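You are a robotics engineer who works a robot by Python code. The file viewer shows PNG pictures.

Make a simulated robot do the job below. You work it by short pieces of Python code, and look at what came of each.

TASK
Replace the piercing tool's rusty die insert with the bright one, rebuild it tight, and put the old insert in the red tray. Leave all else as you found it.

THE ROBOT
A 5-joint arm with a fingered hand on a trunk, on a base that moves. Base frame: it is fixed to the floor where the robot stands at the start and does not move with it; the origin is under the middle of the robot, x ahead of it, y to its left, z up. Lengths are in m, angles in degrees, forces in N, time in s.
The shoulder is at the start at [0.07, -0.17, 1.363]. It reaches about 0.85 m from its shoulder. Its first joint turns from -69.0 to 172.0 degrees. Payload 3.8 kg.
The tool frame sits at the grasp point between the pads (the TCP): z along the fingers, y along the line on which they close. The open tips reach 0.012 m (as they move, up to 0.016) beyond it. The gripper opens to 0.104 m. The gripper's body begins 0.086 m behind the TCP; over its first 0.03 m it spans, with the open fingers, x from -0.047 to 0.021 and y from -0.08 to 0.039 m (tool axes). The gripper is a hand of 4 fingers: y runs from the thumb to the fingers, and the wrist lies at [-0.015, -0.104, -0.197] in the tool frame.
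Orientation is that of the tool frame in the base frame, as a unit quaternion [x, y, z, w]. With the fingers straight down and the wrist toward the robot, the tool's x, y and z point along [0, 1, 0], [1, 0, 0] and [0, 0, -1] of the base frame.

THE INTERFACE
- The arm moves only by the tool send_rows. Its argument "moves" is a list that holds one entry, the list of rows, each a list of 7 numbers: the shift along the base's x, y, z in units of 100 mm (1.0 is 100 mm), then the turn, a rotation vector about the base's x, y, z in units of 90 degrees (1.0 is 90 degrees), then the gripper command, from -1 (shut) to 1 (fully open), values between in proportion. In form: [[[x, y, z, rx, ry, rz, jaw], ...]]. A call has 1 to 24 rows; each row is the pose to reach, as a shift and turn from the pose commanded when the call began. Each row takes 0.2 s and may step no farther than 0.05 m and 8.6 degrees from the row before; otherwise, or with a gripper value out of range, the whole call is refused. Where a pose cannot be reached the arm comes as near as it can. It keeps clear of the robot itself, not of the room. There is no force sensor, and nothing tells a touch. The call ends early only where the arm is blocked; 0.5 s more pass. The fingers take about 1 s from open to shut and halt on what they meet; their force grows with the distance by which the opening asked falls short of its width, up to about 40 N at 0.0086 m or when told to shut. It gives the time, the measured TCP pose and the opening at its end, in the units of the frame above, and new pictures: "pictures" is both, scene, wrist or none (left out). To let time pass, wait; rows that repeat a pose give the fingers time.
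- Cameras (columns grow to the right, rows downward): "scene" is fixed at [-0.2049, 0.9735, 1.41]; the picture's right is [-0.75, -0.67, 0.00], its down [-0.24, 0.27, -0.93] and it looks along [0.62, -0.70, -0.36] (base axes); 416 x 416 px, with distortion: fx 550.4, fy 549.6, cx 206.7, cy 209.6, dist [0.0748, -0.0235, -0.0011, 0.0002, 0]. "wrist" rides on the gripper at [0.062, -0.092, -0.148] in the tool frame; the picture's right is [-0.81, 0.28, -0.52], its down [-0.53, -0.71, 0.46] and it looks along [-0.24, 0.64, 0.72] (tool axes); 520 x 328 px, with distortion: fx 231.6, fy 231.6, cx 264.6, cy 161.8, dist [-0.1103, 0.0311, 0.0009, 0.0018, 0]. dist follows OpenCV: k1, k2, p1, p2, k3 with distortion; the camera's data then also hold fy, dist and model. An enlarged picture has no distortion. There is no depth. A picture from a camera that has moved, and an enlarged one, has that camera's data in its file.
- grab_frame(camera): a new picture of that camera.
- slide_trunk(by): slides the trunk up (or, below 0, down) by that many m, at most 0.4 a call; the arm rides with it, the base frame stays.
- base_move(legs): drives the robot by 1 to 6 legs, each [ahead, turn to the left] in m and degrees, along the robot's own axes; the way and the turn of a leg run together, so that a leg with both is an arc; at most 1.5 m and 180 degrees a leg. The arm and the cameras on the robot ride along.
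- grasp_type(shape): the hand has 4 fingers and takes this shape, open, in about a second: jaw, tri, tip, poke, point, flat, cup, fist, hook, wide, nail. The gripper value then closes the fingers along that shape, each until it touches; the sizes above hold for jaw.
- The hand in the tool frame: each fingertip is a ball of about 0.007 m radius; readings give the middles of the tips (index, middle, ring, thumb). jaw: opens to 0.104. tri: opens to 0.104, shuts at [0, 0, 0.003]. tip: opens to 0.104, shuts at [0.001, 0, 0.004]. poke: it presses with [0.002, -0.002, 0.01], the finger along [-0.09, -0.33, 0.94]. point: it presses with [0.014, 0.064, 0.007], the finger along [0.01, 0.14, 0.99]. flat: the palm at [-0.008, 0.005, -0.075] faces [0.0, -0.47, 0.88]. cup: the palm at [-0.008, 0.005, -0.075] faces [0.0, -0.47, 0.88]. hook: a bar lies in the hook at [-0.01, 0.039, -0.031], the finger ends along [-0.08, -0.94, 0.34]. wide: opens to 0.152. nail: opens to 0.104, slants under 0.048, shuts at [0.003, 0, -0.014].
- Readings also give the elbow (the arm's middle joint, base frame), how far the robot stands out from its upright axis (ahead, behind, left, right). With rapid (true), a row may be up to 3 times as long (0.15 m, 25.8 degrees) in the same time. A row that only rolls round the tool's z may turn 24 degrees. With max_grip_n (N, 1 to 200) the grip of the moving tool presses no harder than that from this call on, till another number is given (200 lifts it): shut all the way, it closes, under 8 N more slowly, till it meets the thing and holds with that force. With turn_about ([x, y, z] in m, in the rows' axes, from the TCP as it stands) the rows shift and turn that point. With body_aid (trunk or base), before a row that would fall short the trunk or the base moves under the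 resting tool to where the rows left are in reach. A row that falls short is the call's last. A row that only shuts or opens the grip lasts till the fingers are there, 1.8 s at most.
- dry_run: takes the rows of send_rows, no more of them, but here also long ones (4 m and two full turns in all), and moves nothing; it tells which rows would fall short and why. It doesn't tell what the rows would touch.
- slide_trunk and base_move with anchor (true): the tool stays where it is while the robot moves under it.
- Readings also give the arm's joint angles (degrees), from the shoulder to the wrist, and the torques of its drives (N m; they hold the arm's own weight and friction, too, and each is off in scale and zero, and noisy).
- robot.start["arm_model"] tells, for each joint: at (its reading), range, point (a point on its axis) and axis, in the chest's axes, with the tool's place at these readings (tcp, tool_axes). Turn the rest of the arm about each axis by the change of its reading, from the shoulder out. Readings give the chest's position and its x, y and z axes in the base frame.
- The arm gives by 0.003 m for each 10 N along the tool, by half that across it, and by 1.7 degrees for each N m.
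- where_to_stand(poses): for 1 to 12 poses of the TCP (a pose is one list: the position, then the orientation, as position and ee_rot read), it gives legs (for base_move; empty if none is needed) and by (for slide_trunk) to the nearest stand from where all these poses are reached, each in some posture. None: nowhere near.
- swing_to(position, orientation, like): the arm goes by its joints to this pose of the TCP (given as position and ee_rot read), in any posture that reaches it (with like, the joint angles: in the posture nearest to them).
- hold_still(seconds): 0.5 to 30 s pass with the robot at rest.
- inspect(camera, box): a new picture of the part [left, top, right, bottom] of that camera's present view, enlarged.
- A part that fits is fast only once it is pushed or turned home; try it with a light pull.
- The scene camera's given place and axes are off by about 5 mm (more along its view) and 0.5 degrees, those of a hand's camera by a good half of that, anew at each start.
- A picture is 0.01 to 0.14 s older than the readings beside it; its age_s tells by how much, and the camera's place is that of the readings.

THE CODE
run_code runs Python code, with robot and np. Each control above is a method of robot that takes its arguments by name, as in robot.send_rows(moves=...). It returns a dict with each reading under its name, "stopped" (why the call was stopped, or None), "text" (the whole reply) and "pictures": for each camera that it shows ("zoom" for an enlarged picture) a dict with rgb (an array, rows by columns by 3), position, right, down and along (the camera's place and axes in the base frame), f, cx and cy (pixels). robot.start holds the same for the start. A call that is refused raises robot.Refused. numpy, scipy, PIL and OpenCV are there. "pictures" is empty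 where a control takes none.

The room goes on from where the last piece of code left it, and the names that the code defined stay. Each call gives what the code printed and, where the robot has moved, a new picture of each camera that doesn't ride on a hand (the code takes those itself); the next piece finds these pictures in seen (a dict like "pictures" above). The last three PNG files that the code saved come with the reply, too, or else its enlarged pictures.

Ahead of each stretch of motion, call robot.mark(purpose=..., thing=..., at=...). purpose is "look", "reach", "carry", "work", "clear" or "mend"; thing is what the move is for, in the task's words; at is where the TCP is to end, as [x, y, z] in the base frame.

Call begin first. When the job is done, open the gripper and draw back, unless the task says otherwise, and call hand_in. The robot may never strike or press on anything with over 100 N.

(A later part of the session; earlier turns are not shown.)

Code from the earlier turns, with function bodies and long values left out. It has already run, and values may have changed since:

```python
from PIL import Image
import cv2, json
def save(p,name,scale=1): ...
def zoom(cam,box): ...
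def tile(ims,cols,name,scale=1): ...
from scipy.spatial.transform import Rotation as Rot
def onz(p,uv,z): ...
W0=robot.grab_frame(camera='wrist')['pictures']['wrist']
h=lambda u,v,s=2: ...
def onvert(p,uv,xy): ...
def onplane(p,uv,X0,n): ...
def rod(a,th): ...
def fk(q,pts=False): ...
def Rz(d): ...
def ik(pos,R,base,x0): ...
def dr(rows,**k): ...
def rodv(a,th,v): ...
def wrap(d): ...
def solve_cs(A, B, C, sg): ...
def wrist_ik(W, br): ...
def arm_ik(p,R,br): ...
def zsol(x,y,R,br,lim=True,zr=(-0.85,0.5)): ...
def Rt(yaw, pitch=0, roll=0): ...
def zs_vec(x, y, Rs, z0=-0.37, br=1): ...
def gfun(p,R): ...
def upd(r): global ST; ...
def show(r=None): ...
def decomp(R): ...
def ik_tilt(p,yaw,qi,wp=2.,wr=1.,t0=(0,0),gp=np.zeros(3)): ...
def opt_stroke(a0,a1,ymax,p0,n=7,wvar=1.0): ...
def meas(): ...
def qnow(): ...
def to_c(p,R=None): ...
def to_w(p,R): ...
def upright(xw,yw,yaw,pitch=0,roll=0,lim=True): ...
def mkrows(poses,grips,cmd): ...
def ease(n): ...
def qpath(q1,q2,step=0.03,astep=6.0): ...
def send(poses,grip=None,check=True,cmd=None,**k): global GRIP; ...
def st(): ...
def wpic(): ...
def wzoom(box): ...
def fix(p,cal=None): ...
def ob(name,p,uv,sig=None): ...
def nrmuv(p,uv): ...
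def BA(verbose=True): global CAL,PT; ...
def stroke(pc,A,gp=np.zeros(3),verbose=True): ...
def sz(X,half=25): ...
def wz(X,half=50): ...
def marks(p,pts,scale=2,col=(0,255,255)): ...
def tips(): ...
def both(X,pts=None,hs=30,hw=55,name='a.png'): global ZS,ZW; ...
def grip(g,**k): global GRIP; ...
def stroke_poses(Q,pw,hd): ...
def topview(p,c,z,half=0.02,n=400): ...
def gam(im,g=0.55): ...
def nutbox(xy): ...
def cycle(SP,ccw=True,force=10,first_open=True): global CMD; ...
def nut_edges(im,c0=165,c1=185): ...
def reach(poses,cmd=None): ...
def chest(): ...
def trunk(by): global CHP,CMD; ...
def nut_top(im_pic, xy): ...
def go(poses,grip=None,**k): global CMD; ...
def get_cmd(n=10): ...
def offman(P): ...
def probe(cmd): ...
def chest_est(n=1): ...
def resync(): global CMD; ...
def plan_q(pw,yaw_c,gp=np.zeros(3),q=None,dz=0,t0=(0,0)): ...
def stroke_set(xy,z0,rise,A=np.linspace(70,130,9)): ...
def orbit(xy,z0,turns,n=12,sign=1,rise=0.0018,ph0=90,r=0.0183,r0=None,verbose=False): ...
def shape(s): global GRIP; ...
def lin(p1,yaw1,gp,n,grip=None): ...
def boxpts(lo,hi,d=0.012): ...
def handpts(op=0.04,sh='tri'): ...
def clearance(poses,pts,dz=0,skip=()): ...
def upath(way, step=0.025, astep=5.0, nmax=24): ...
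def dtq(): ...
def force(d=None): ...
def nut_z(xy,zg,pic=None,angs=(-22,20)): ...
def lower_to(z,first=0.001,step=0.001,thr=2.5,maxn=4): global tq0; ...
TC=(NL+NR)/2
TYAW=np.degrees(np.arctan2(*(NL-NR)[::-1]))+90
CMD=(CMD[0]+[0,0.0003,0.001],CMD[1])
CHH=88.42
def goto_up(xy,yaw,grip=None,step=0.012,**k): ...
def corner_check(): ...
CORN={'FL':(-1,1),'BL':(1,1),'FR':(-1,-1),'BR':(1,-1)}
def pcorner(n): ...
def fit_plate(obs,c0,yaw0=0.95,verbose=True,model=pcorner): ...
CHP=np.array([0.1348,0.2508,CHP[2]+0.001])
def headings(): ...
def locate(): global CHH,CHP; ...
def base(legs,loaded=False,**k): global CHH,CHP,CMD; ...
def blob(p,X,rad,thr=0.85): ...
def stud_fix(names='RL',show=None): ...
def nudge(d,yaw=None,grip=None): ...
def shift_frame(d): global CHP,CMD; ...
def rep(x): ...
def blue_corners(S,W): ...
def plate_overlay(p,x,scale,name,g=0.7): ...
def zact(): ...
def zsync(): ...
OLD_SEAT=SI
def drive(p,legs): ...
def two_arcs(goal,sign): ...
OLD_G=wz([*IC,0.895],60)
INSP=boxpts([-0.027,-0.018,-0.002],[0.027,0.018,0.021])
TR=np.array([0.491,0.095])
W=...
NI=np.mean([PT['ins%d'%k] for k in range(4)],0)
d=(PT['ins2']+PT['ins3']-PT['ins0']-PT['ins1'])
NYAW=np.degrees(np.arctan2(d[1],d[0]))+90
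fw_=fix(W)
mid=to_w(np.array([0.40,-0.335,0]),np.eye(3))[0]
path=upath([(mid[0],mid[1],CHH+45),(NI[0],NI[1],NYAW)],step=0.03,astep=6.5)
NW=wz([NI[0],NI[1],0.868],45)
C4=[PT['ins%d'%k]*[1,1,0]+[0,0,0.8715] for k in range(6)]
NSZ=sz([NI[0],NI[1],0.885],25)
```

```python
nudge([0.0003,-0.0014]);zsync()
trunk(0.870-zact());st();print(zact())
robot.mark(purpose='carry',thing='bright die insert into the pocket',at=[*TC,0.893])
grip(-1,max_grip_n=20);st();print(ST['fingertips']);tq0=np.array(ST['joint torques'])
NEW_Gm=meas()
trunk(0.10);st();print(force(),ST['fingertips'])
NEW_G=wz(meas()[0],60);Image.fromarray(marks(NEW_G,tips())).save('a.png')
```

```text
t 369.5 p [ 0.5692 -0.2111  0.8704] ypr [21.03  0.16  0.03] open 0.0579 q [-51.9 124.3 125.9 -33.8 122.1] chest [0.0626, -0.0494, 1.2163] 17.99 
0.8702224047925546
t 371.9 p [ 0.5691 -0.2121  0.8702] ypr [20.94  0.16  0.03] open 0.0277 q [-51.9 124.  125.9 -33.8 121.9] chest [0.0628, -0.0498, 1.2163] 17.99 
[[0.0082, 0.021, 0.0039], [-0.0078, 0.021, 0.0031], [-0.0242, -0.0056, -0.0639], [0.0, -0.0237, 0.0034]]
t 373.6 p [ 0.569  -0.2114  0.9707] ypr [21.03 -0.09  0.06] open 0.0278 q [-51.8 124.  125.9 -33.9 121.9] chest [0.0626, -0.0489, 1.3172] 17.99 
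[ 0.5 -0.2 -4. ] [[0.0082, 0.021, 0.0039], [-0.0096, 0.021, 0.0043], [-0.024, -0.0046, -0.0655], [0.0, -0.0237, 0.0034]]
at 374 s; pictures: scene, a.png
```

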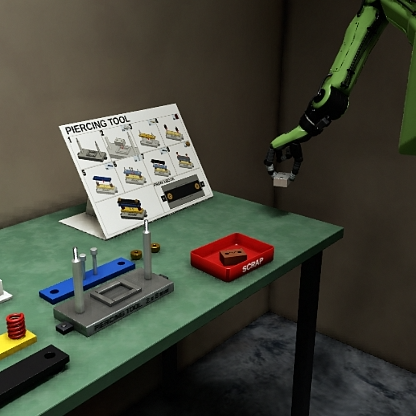

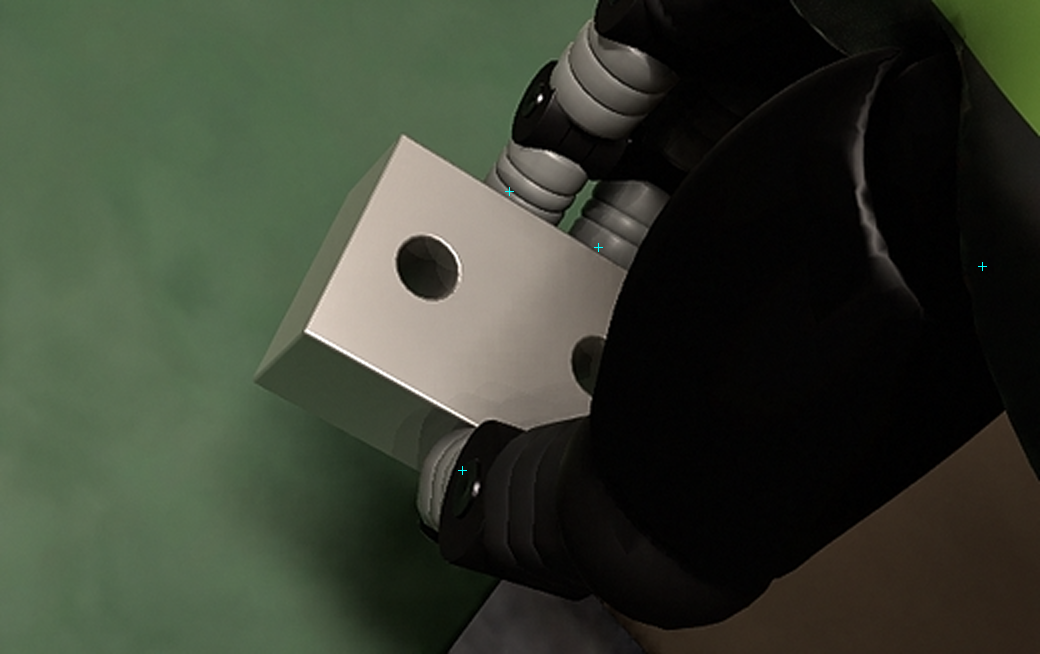

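```python
zsync()
tg=to_w(np.array([0.44,-0.325,0]),np.eye(3))[0]
path=upath([(tg[0],tg[1],CHH+109)],step=0.03,astep=6.0)
print([np.round(a[0],3) for a in path][::3],reach(path))
legs=[[0.0,54.0],[0.135,0]]
e=drive((CHP[0],CHP[1],CHH),legs);pc,Rc=to_c(*path[-1])
poses=[(np.array([x,y,CHP[2]])+Rz(hd)@pc,Rz(hd)@Rc) for x,y,hd in e];pts=np.r_[handpts(0.036),INSP];cl=clearance(poses,pts);print(e[-1],cl,np.round(poses[-1][0],3))
if cl[0][0]>0.015:
    go(path);st()
    base(legs,loaded=True);st();zsync();resync()
```

```text
[array([ 0.569, -0.211,  0.973]), array([ 0.571, -0.213,  0.974]), array([ 0.574, -0.215,  0.982]), array([ 0.576, -0.217,  1.005]), array([ 0.579, -0.219,  1.037]), array([ 0.581, -0.221,  1.056])] every row is in reach
[ 0.105   0.0799 71.9925] ((0.032, 'postR', 14), np.float64(0.185)) [0.55  0.398 1.056]
t 377.8 p [ 0.5814 -0.2209  1.055 ] ypr [127.34  -0.07  -0.15] open 0.0265 q [-51.5 138.8  87.7  62.1  42.6] chest [0.0624, -0.0489, 1.3175] 17.99 
headings [72.99 72.97 73.  ] est [0.1018 0.0784 1.3172] chest [0.101  0.079  1.3176] CHP [0.1017 0.0786 1.317 ]
t 382.1 p [0.5423 0.4041 1.0545] ypr [-177.89   -0.08   -0.24] open 0.0265 q [-51.5 138.9  87.7  62.   42.8] chest [0.101, 0.079, 1.3176] 72.99 
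resync: dp [ 0.001  -0.0001 -0.0017] drot [ 0.12 -0.13  0.12] off [ 0.0007 -0.0003] chest est-CHP [ 0.0001 -0.0002 -0.0002] [-0.0007  0.0004  0.0002]
at 382 s; pictures: scene
```

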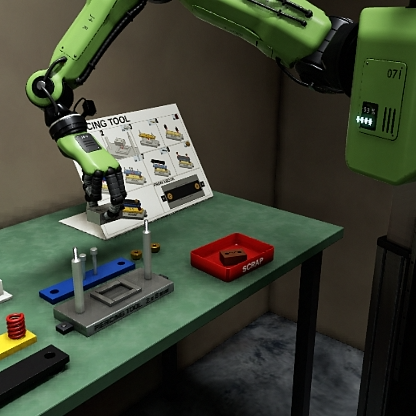

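```python
print(st())
```

```text
t 382.1 p [0.5423 0.4041 1.0545] ypr [-177.89   -0.08   -0.24] open 0.0265 q [-51.5 138.9  87.7  62.   42.8] chest [0.101, 0.079, 1.3176] 72.99 
None
at 382 s; pictures: none, as the robot has not moved
```

```python
print(CMD[0],decomp(CMD[1]),CHP,CHH,TC,TYAW)
w=wpic(); save(w,'w.png',2)
s=sz([*TC,0.96],75); save(s,'s.png',2)
tile([gam(OLD_G['rgb'],0.7),gam(NEW_G['rgb'],0.7)],1,'cmp.png',1.6)
print(OLD_G['tool'][0],NEW_G['tool'][0],decomp(OLD_G['tool'][1]),decomp(NEW_G['tool'][1]))
```

```text
[0.5422 0.4041 1.0547] (np.float64(-177.89326436002358), np.float64(0.13262071592865632), np.float64(-0.11051104258146972)) [0.1017 0.0786 1.3174] 72.98505903154476 [0.5471 0.3853] 180.94583496172913
[0.5472 0.3846 0.8921] [ 0.569  -0.2114  0.9707] (np.float64(-179.18978160026813), np.float64(-0.08275557501046883), np.float64(0.24253662251665056)) (np.float64(21.030130412660103), np.float64(-0.09448650993764236), np.float64(0.06490221424917435))
at 382 s; pictures: w.png, s.png, cmp.png
```

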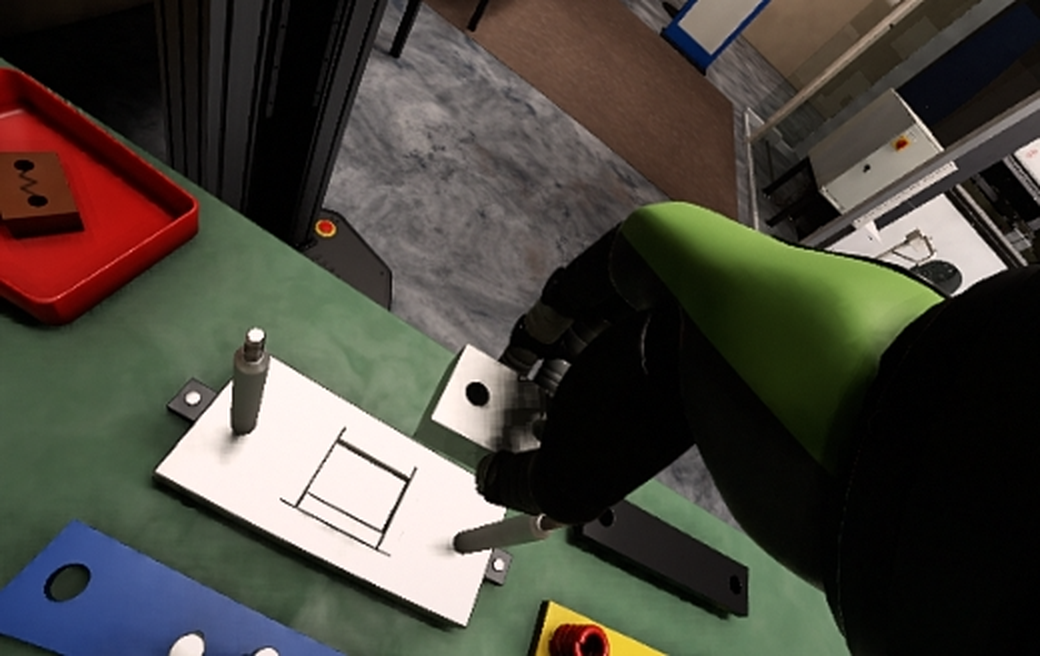

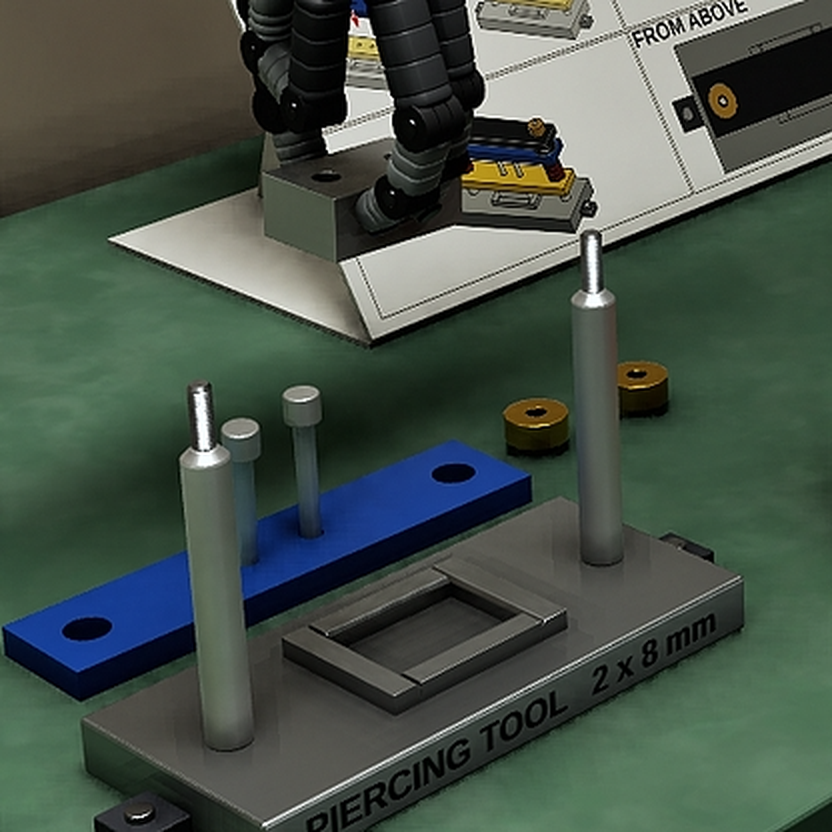

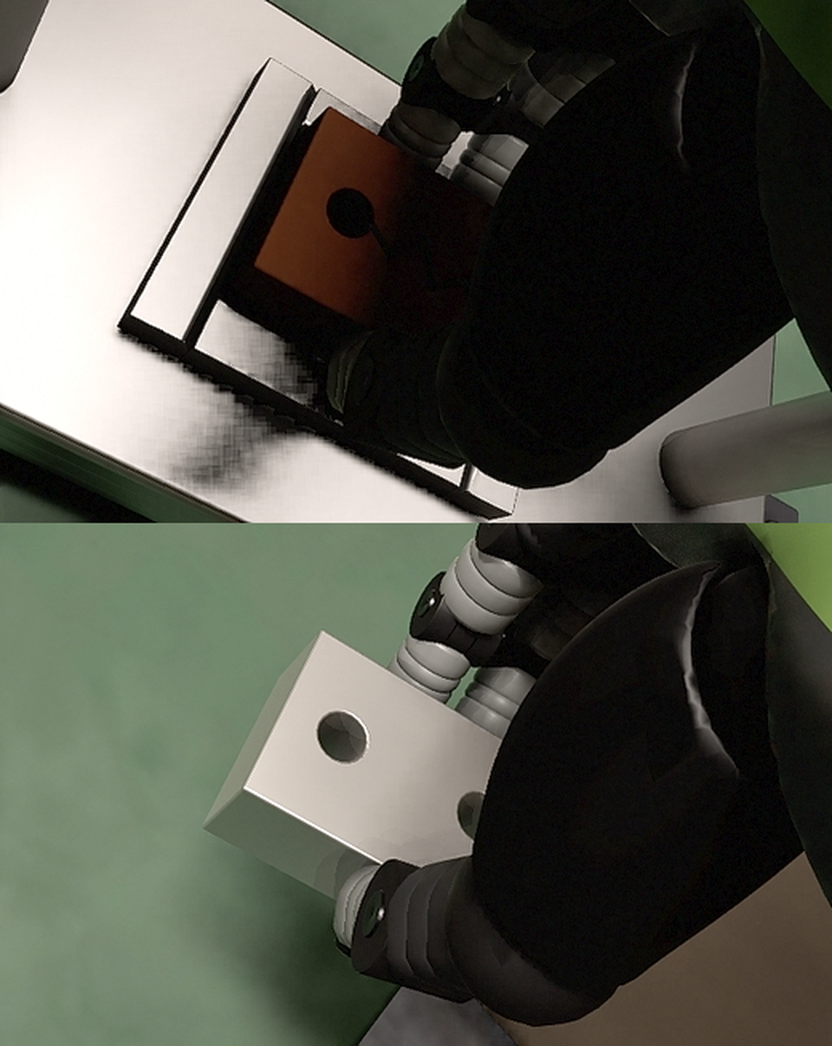

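```python
oc=[(437,589),(242,490),(780,424),(586,330)]
OC=np.array([onz(fix(OLD_SEAT),h(u,v,2.5),0.8948) for u,v in oc]);print(OC,OC.mean(0),np.linalg.norm(OC[0]-OC[1]),np.linalg.norm(OC[0]-OC[2]))
print(INSP.min(0),INSP.max(0))
p,R=meas()
A1=sz(p+[0,0,-0.008],28);A2=wz(p+R@[0.005,0,0.005],50)
Image.fromarray(gam(marks(A1,None,2.5),0.6)).save('a1.png');Image.fromarray(gam(marks(A2,None,2.5),0.7)).save('a2.png');print(A1['rgb'].shape,A2['rgb'].shape)
```

```text
[[0.5279 0.4125 0.8948]
 [0.5633 0.4128 0.8948]
 [0.5284 0.3598 0.8948]
 [0.564  0.3598 0.8948]] [0.5459 0.3862 0.8948] 0.03536880572682304 0.05266236886576791
[-0.027 -0.018 -0.002] [0.027 0.018 0.021]
(416, 416, 3) (327, 520, 3)
at 382 s; pictures: a1.png, a2.png
```

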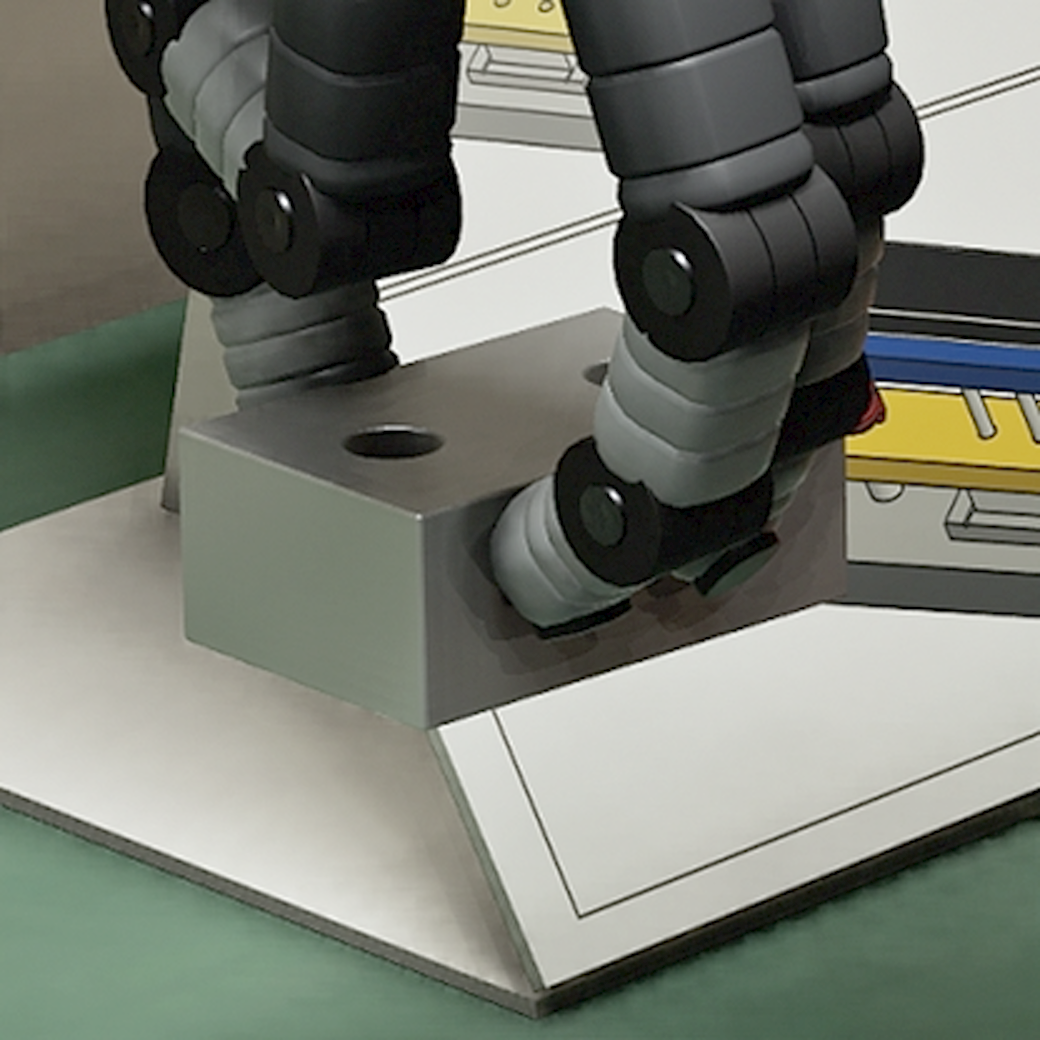

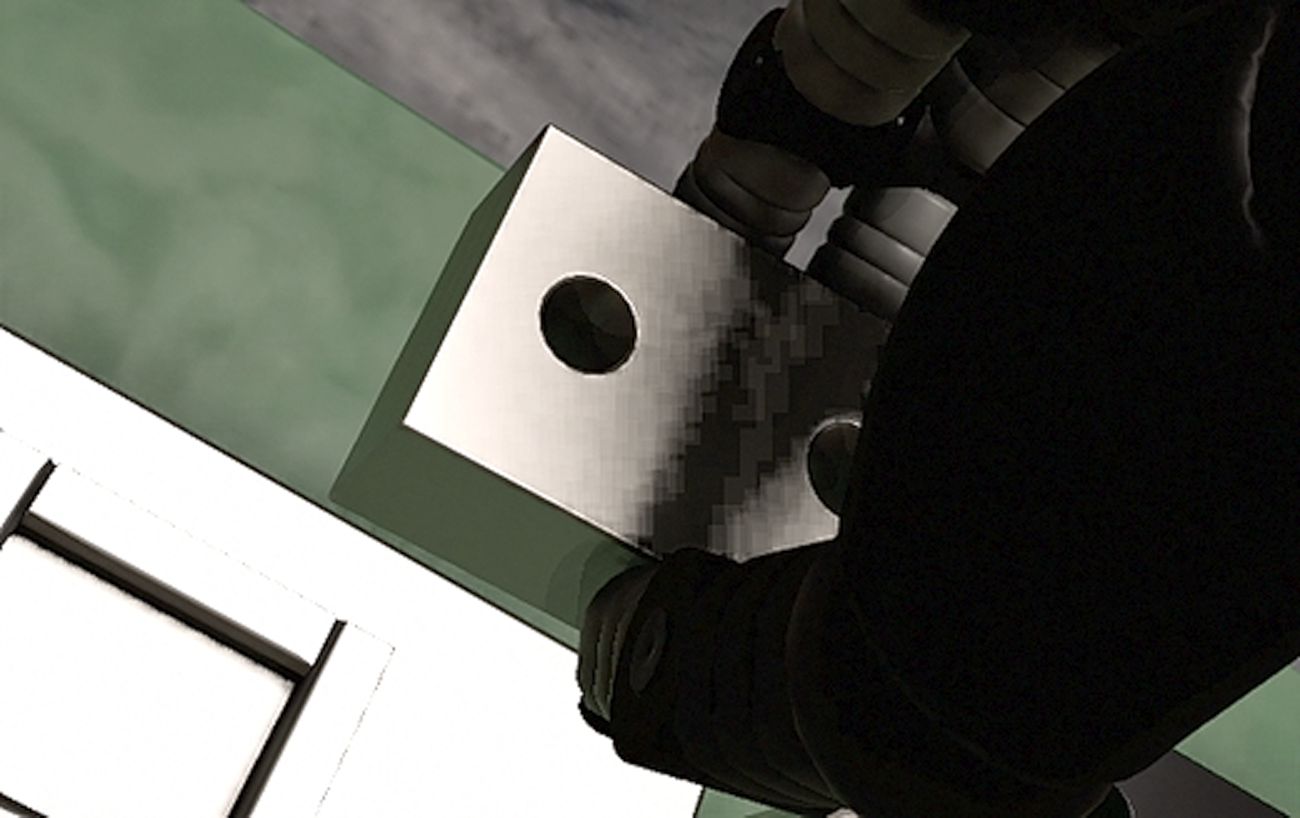

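```python
IW,IL,IH=0.0355,0.0528,0.0222
def icorner(n):
    a,b=CORN[n[:2]];return np.array([a*IW/2,b*IL/2,-IH if n.endswith('b') else 0])
print(CORN)
s=2.5
obs=[(A1,'FL',h(421,518,s)),(A1,'FLb',h(427,728,s)),(A1,'BL',h(182,431,s)),(A1,'BLb',h(186,640,s)),(A1,'BR',h(607,308,s)),(A1,'FRb',h(846,594,s)),
 (A2,'BR',h(404,424,s)),(A2,'BRb',h(330,496,s)),(A2,'FR',h(550,124,s)),(A2,'FRb',h(472,215,s))]
x=fit_plate(obs,[0.542,0.404,1.056],model=icorner)
xs=fit_plate(obs[:6],[0.542,0.404,1.056],model=icorner)
print('meas',meas()[0],'cmd',CMD[0],'insert-cmd',x[:3]-CMD[0])
print(stud_fix('R'))
# old insert in the hand
print(OLD_G['tool'][0])
Image.fromarray(gam(marks(OLD_G,[OC[2],OC[3]],2.5),0.55)).save('a2.png')
```

```text
{'FL': (-1, 1), 'BL': (1, 1), 'FR': (-1, -1), 'BR': (1, -1)}
plate top centre [0.543  0.4023 1.0573] rx(L up) ry(front up) yaw [2.65 0.14 1.74] res mm 0.6 [0.5 0.6 0.5 0.4 0.6 0.5 0.3 0.4 0.4 0.2]
plate top centre [0.5491 0.3977 1.0543] rx(L up) ry(front up) yaw [2.36 0.21 1.24] res mm 0.61 [0.5 0.5 0.4 0.6 0.4 0.4]
meas [0.5423 0.4041 1.0545] cmd [0.5422 0.4041 1.0547] insert-cmd [ 0.0008 -0.0018  0.0025]
stud R dia 0.007 true hand - read hand [ 0.0024 -0.0008] -> TCP [0.5447 0.4033] cmd [0.5422 0.4041]
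{'R': array([ 0.0024, -0.0008])}
[0.5472 0.3846 0.8921]
at 382 s; pictures: a2.png
```

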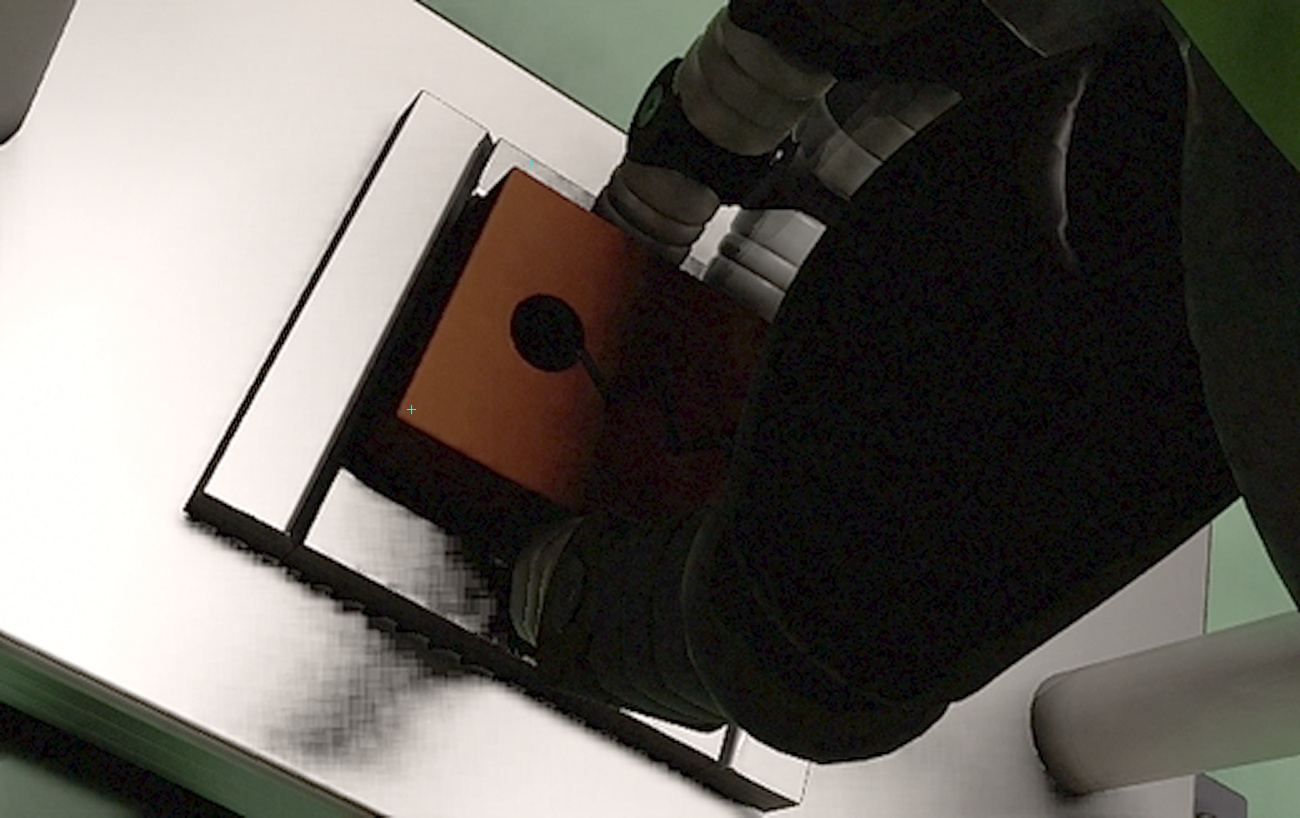

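```python
robot.mark(purpose='carry',thing='bright die insert',at=[0.546,0.386,0.893])
goto_up((0.5458,0.3861),181.3);st()
print(stud_fix('R'))
trunk(0.907-CMD[0][2]);zsync();st();print(zact())
p,R=meas()
B1=sz([*TC,0.885],32);B2=wz([*TC,0.895],60)
Image.fromarray(gam(marks(B1,None,2.5),0.6)).save('a1.png');Image.fromarray(gam(marks(B2,None,2.5),0.7)).save('a2.png')
```

```text
t 383.8 p [0.5443 0.3867 1.0135] ypr [-178.38   -0.24   -0.08] open 0.0265 q [-56.1 136.5  88.6  57.7  39.3] chest [0.1012, 0.0814, 1.3192] 72.99 
stud R dia 0.0064 true hand - read hand [ 0.0005 -0.0014] -> TCP [0.5448 0.3853] cmd [0.5458 0.3861]
{'R': array([ 0.0005, -0.0014])}
t 385.6 p [0.5437 0.3861 0.9077] ypr [-178.38   -0.08   -0.24] open 0.0265 q [-56.  136.5  88.8  57.5  39.3] chest [0.1022, 0.0801, 1.2114] 72.99 
0.9076775346086103
at 386 s; pictures: scene, a1.png, a2.png
```

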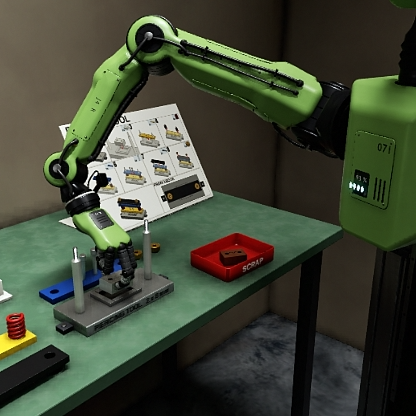

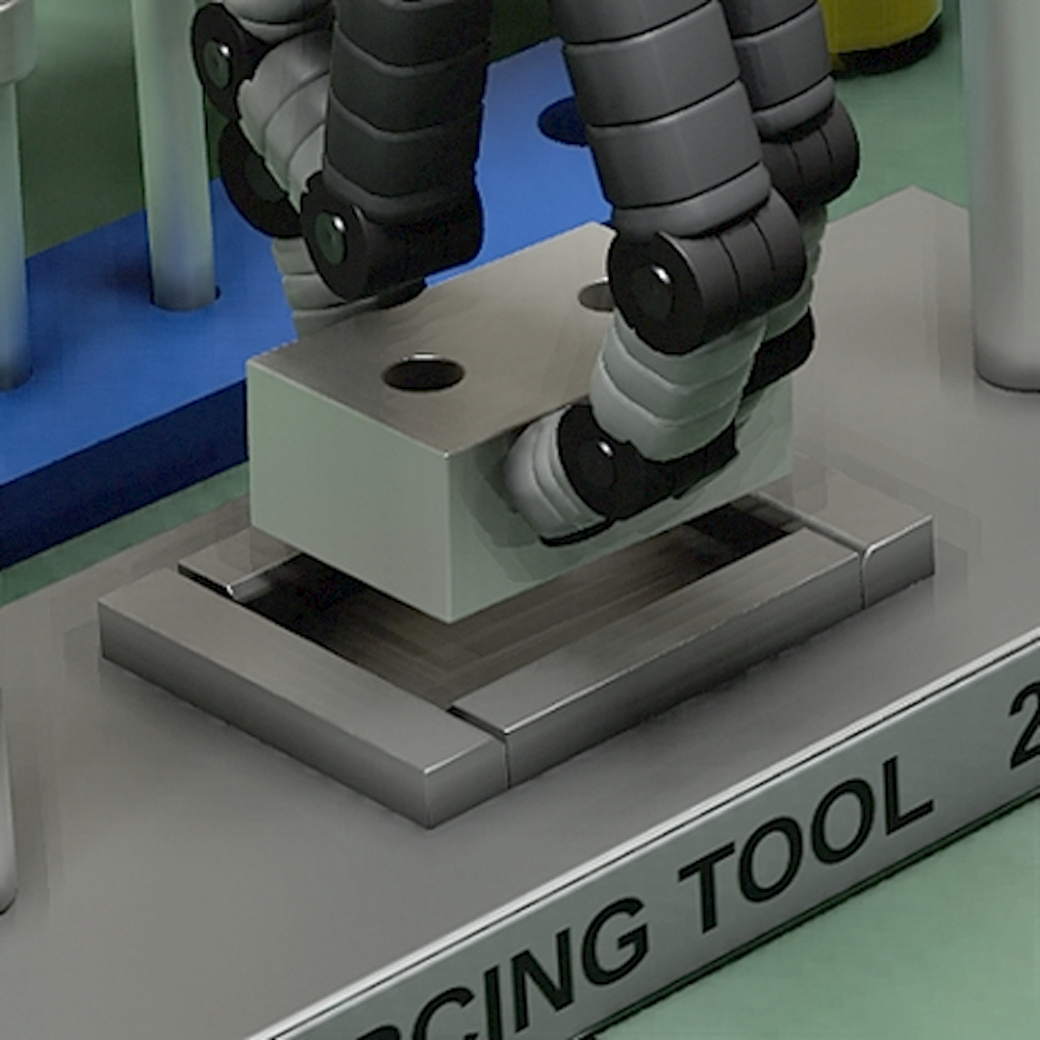

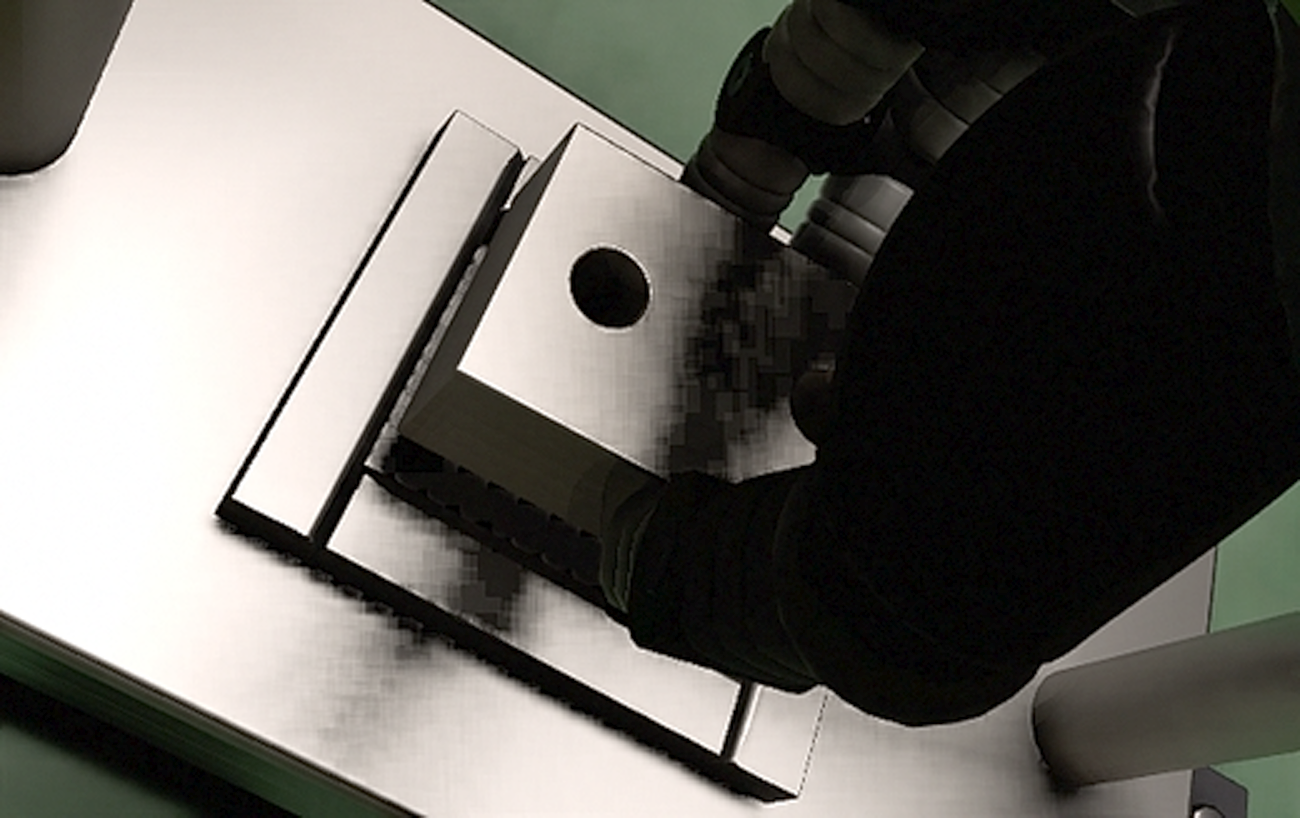

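```python
s=2.5
fo=[(B1,'FL',h(428,771,s)),(B1,'BL',h(100,600,s)),(B1,'FR',h(932,518,s)),(B2,'BR',h(231,497,s)),(B2,'FR',h(457,112,s)),(B2,'BL',h(798,797,s))]
for p_,n,uv in fo: print(n,onz(fix(p_),uv,0.880))
io=[(B1,'FL',h(448,455,s)),(B1,'FLb',h(449,622,s)),(B1,'BL',h(248,361,s)),(B1,'BLb',h(252,525,s)),(B1,'BR',h(592,222,s)),(B1,'FRb',h(794,473,s)),
 (B2,'BR',h(457,370,s)),(B2,'BRb',h(399,433,s)),(B2,'FR',h(577,124,s))]
x=fit_plate(io,[0.545,0.385,0.909],model=icorner)
Rx=Rot.from_euler('xyz',x[3:],degrees=True).as_matrix();print('bottom centre',x[:3]+Rx@[0,0,-IH])
for p_,n,uv in io:
    X=x[:3]+Rx@icorner(n);print(n,X.round(4),onz(fix(p_),uv,X[2]).round(4))
```

```text
FL [0.5171 0.4238 0.88  ]
BL [0.5766 0.4247 0.88  ]
FR [0.5181 0.3456 0.88  ]
BR [0.5779 0.3481 0.88  ]
FR [0.5185 0.3473 0.88  ]
BL [0.5765 0.4268 0.88  ]
plate top centre [0.5462 0.3842 0.9103] rx(L up) ry(front up) yaw [3.09 0.21 1.93] res mm 0.92 [0.4 0.5 0.4 0.5 0.9 0.9 0.5 0.6 0.9]
bottom centre [0.546  0.3854 0.8882]
FL [0.5275 0.4099 0.9118] [0.5269 0.4104 0.9118]
FLb [0.5274 0.4111 0.8897] [0.5282 0.4109 0.8897]
BL [0.563  0.4111 0.9117] [0.5623 0.4114 0.9117]
BLb [0.5629 0.4123 0.8895] [0.5635 0.4116 0.8895]
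BR [0.5648 0.3584 0.9088] [0.5639 0.3579 0.9088]
FRb [0.5292 0.3584 0.8868] [0.5293 0.3573 0.8868]
BR [0.5648 0.3584 0.9088] [0.5651 0.3588 0.9088]
BRb [0.5647 0.3596 0.8867] [0.5647 0.3602 0.8867]
FR [0.5293 0.3572 0.909 ] [0.5301 0.3578 0.909 ]
at 386 s; pictures: none, as the robot has not moved
```

```python
nudge([0.0012,0.0008],180.7);st();zsync();print(CMD[0],zact())
tq0=np.array(ST['joint torques'])
trunk(0.897-zact());print(zact(),force());st()
B1=sz([*TC,0.885],32);B2=wz([*TC,0.895],60)
Image.fromarray(gam(marks(B1,None,2.5),0.6)).save('a1.png');Image.fromarray(gam(marks(B2,None,2.5),0.7)).save('a2.png')
```

```text
t 386.8 p [0.5452 0.3882 0.9087] ypr [-179.43    0.08   -0.24] open 0.0265 q [-55.7 136.2  88.7  57.4  40.1] chest [0.1025, 0.0802, 1.2114] 72.99 
[0.547  0.3869 0.9095] 0.9088980484311808
0.8962946338945913 [-3.9  2.4 -1.8]
t 387.5 p [0.5454 0.3879 0.8962] ypr [-179.35   -0.16   -0.16] open 0.0266 q [-55.6 136.2  88.6  57.7  40.2] chest [0.1009, 0.0798, 1.1975] 72.99
at 388 s; pictures: scene, a1.png, a2.png
```

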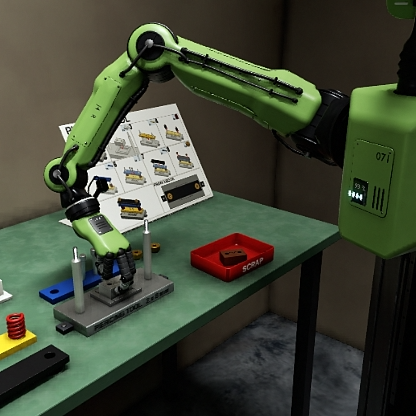

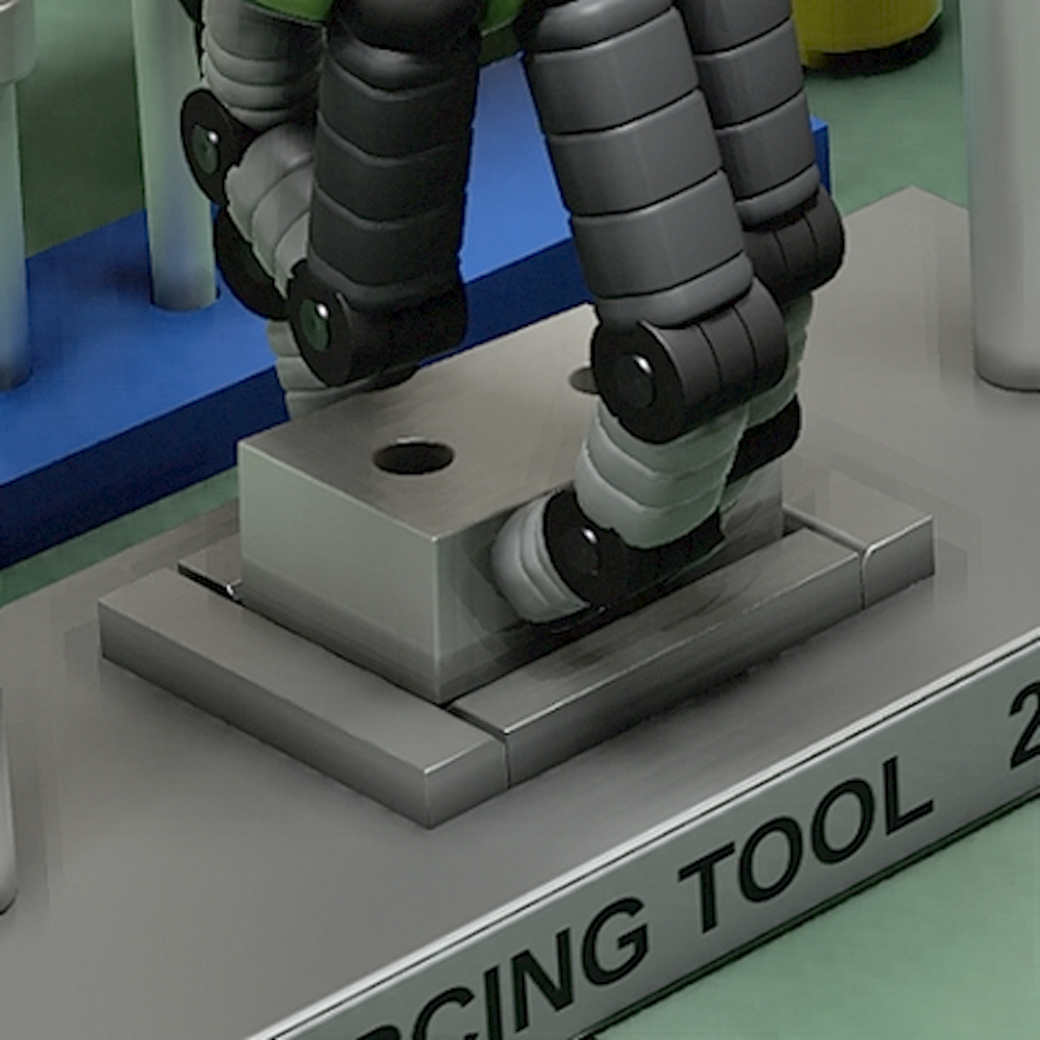

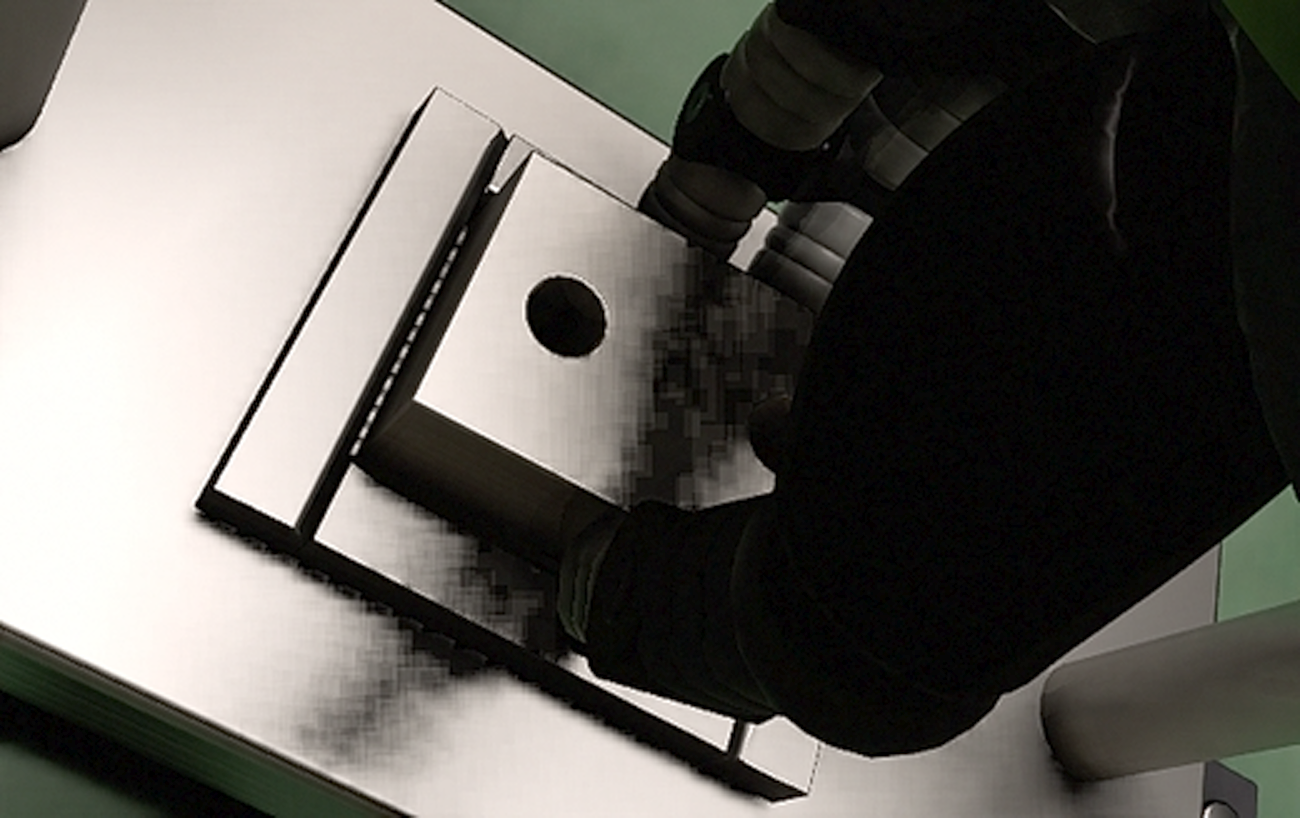

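```python
trunk(-0.0055);print(zact(),force());st()
B1=sz([*TC,0.885],32);B2=wz([*TC,0.895],60)
Image.fromarray(gam(marks(B1,None,2.5),0.6)).save('a1.png');Image.fromarray(gam(marks(B2,None,2.5),0.7)).save('a2.png')
```

```text
0.8928717632215992 [-3.7  1.8 -2.3]
t 388.1 p [0.5452 0.3878 0.893 ] ypr [-179.43   -0.16   -0.16] open 0.0266 q [-55.6 136.2  88.5  57.8  40.2] chest [0.1009, 0.0797, 1.1936] 72.99
at 388 s; pictures: scene, a1.png, a2.png
```

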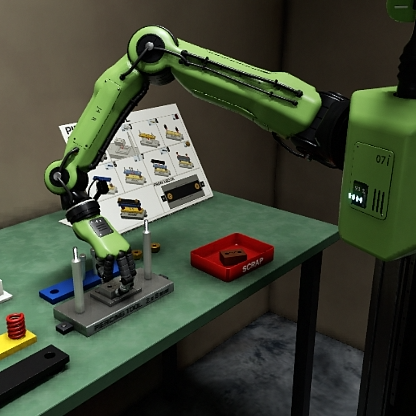

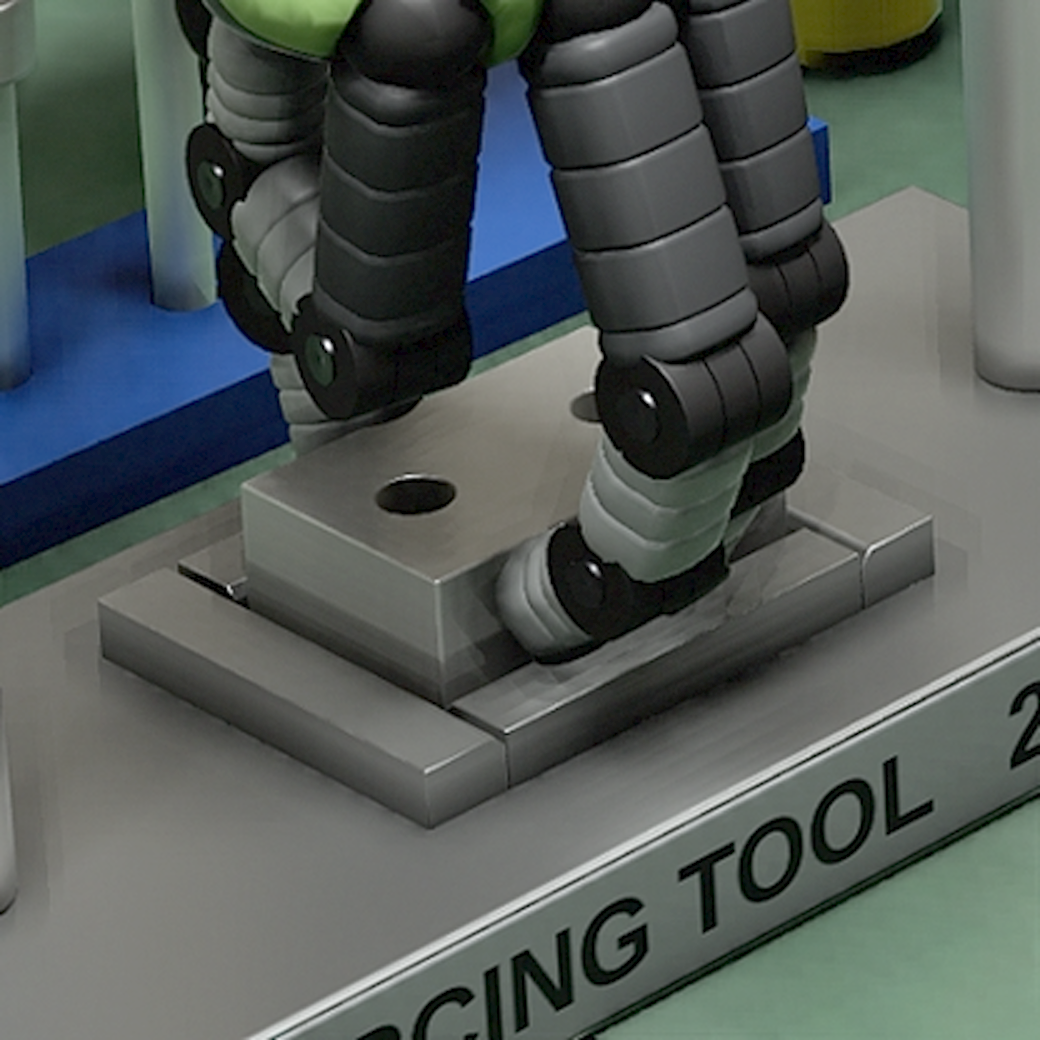

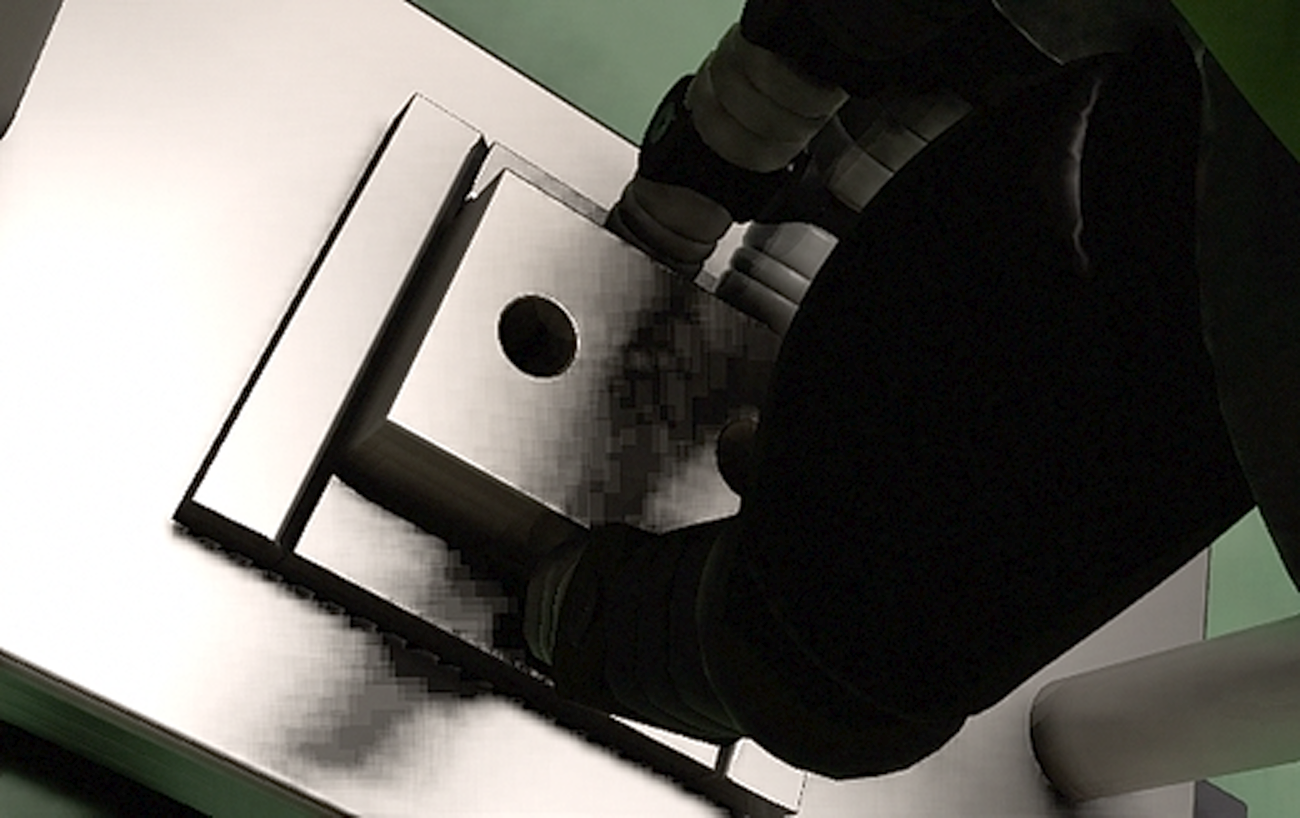

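```python
robot.mark(purpose='work',thing='bright die insert (press home)',at=[0.546,0.387,0.891])
trunk(-0.002);print(zact(),force());st()
B1=sz([*TC,0.885],32)
im=gam(marks(B1,None,2.5),0.6)
for uv in oc: cv2.drawMarker(im,uv,(0,255,255),cv2.MARKER_CROSS,13,1)
Image.fromarray(im).save('a1.png')
```

```text
0.8930246201880586 [-1.9  1.6  8.7]
t 388.6 p [0.545  0.3877 0.8928] ypr [-179.35    0.     -0.16] open 0.0267 q [-55.7 136.2  88.6  57.5  40.1] chest [0.1003, 0.0799, 1.1953] 72.99
at 389 s; pictures: scene, a1.png
```

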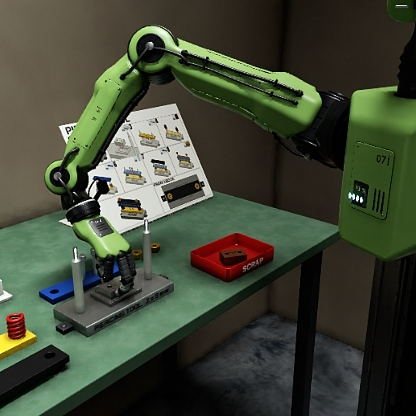

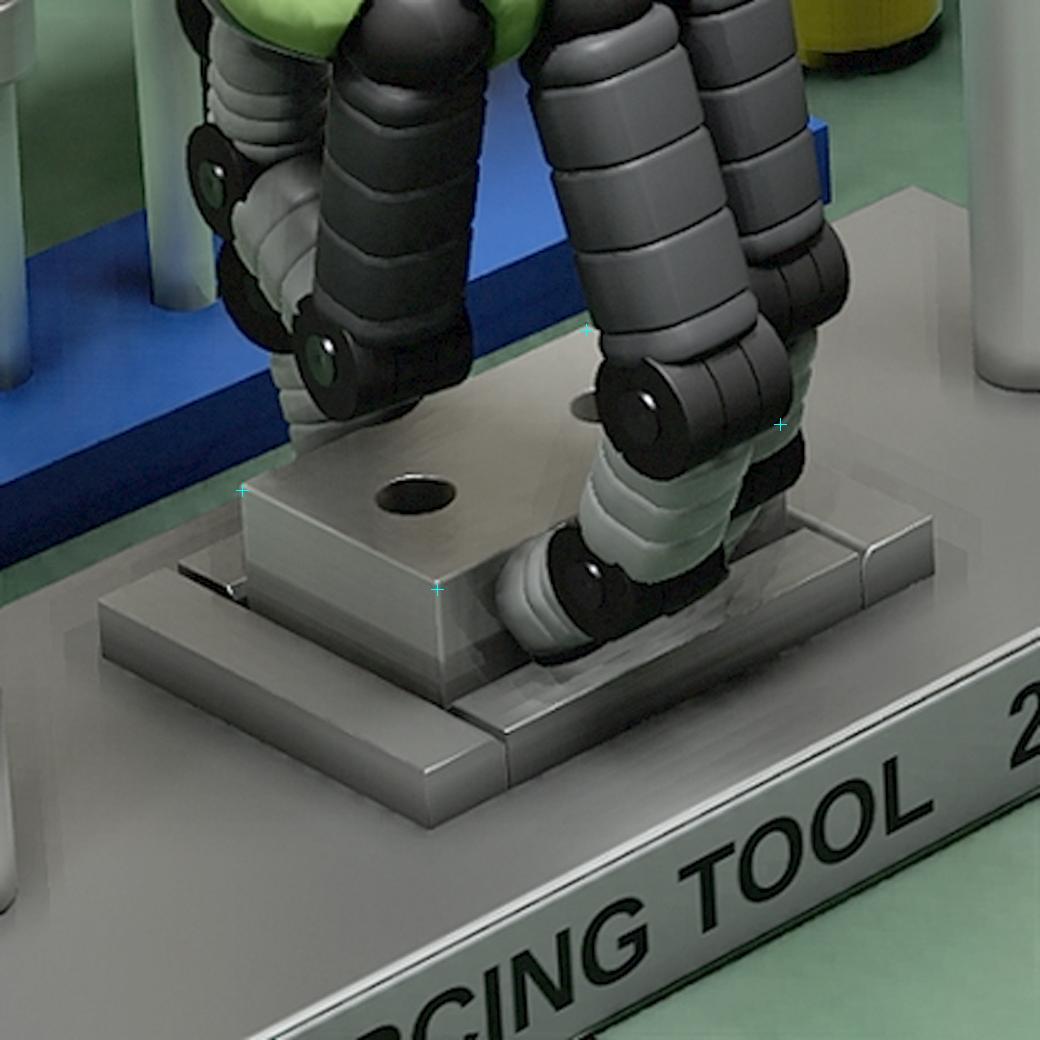

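```python
robot.mark(purpose='clear',thing='bright die insert',at=[0.546,0.387,1.04])
trunk(0.002);grip(0.0);st()
B1=sz([*TC,0.885],32)
im=gam(marks(B1,None,2.5),0.6)
for uv in oc: cv2.drawMarker(im,uv,(0,255,255),cv2.MARKER_CROSS,13,1)
Image.fromarray(im).save('a1.png')
B2=wz([*TC,0.895],60);Image.fromarray(gam(marks(B2,None,2.5),0.7)).save('a2.png')
```

```text
t 390.6 p [0.5453 0.388  0.8916] ypr [-179.35    0.     -0.16] open 0.0529 q [-55.8 136.2  88.6  57.4  40.1] chest [0.1012, 0.0799, 1.1942] 72.99
at 391 s; pictures: scene, a1.png, a2.png
```

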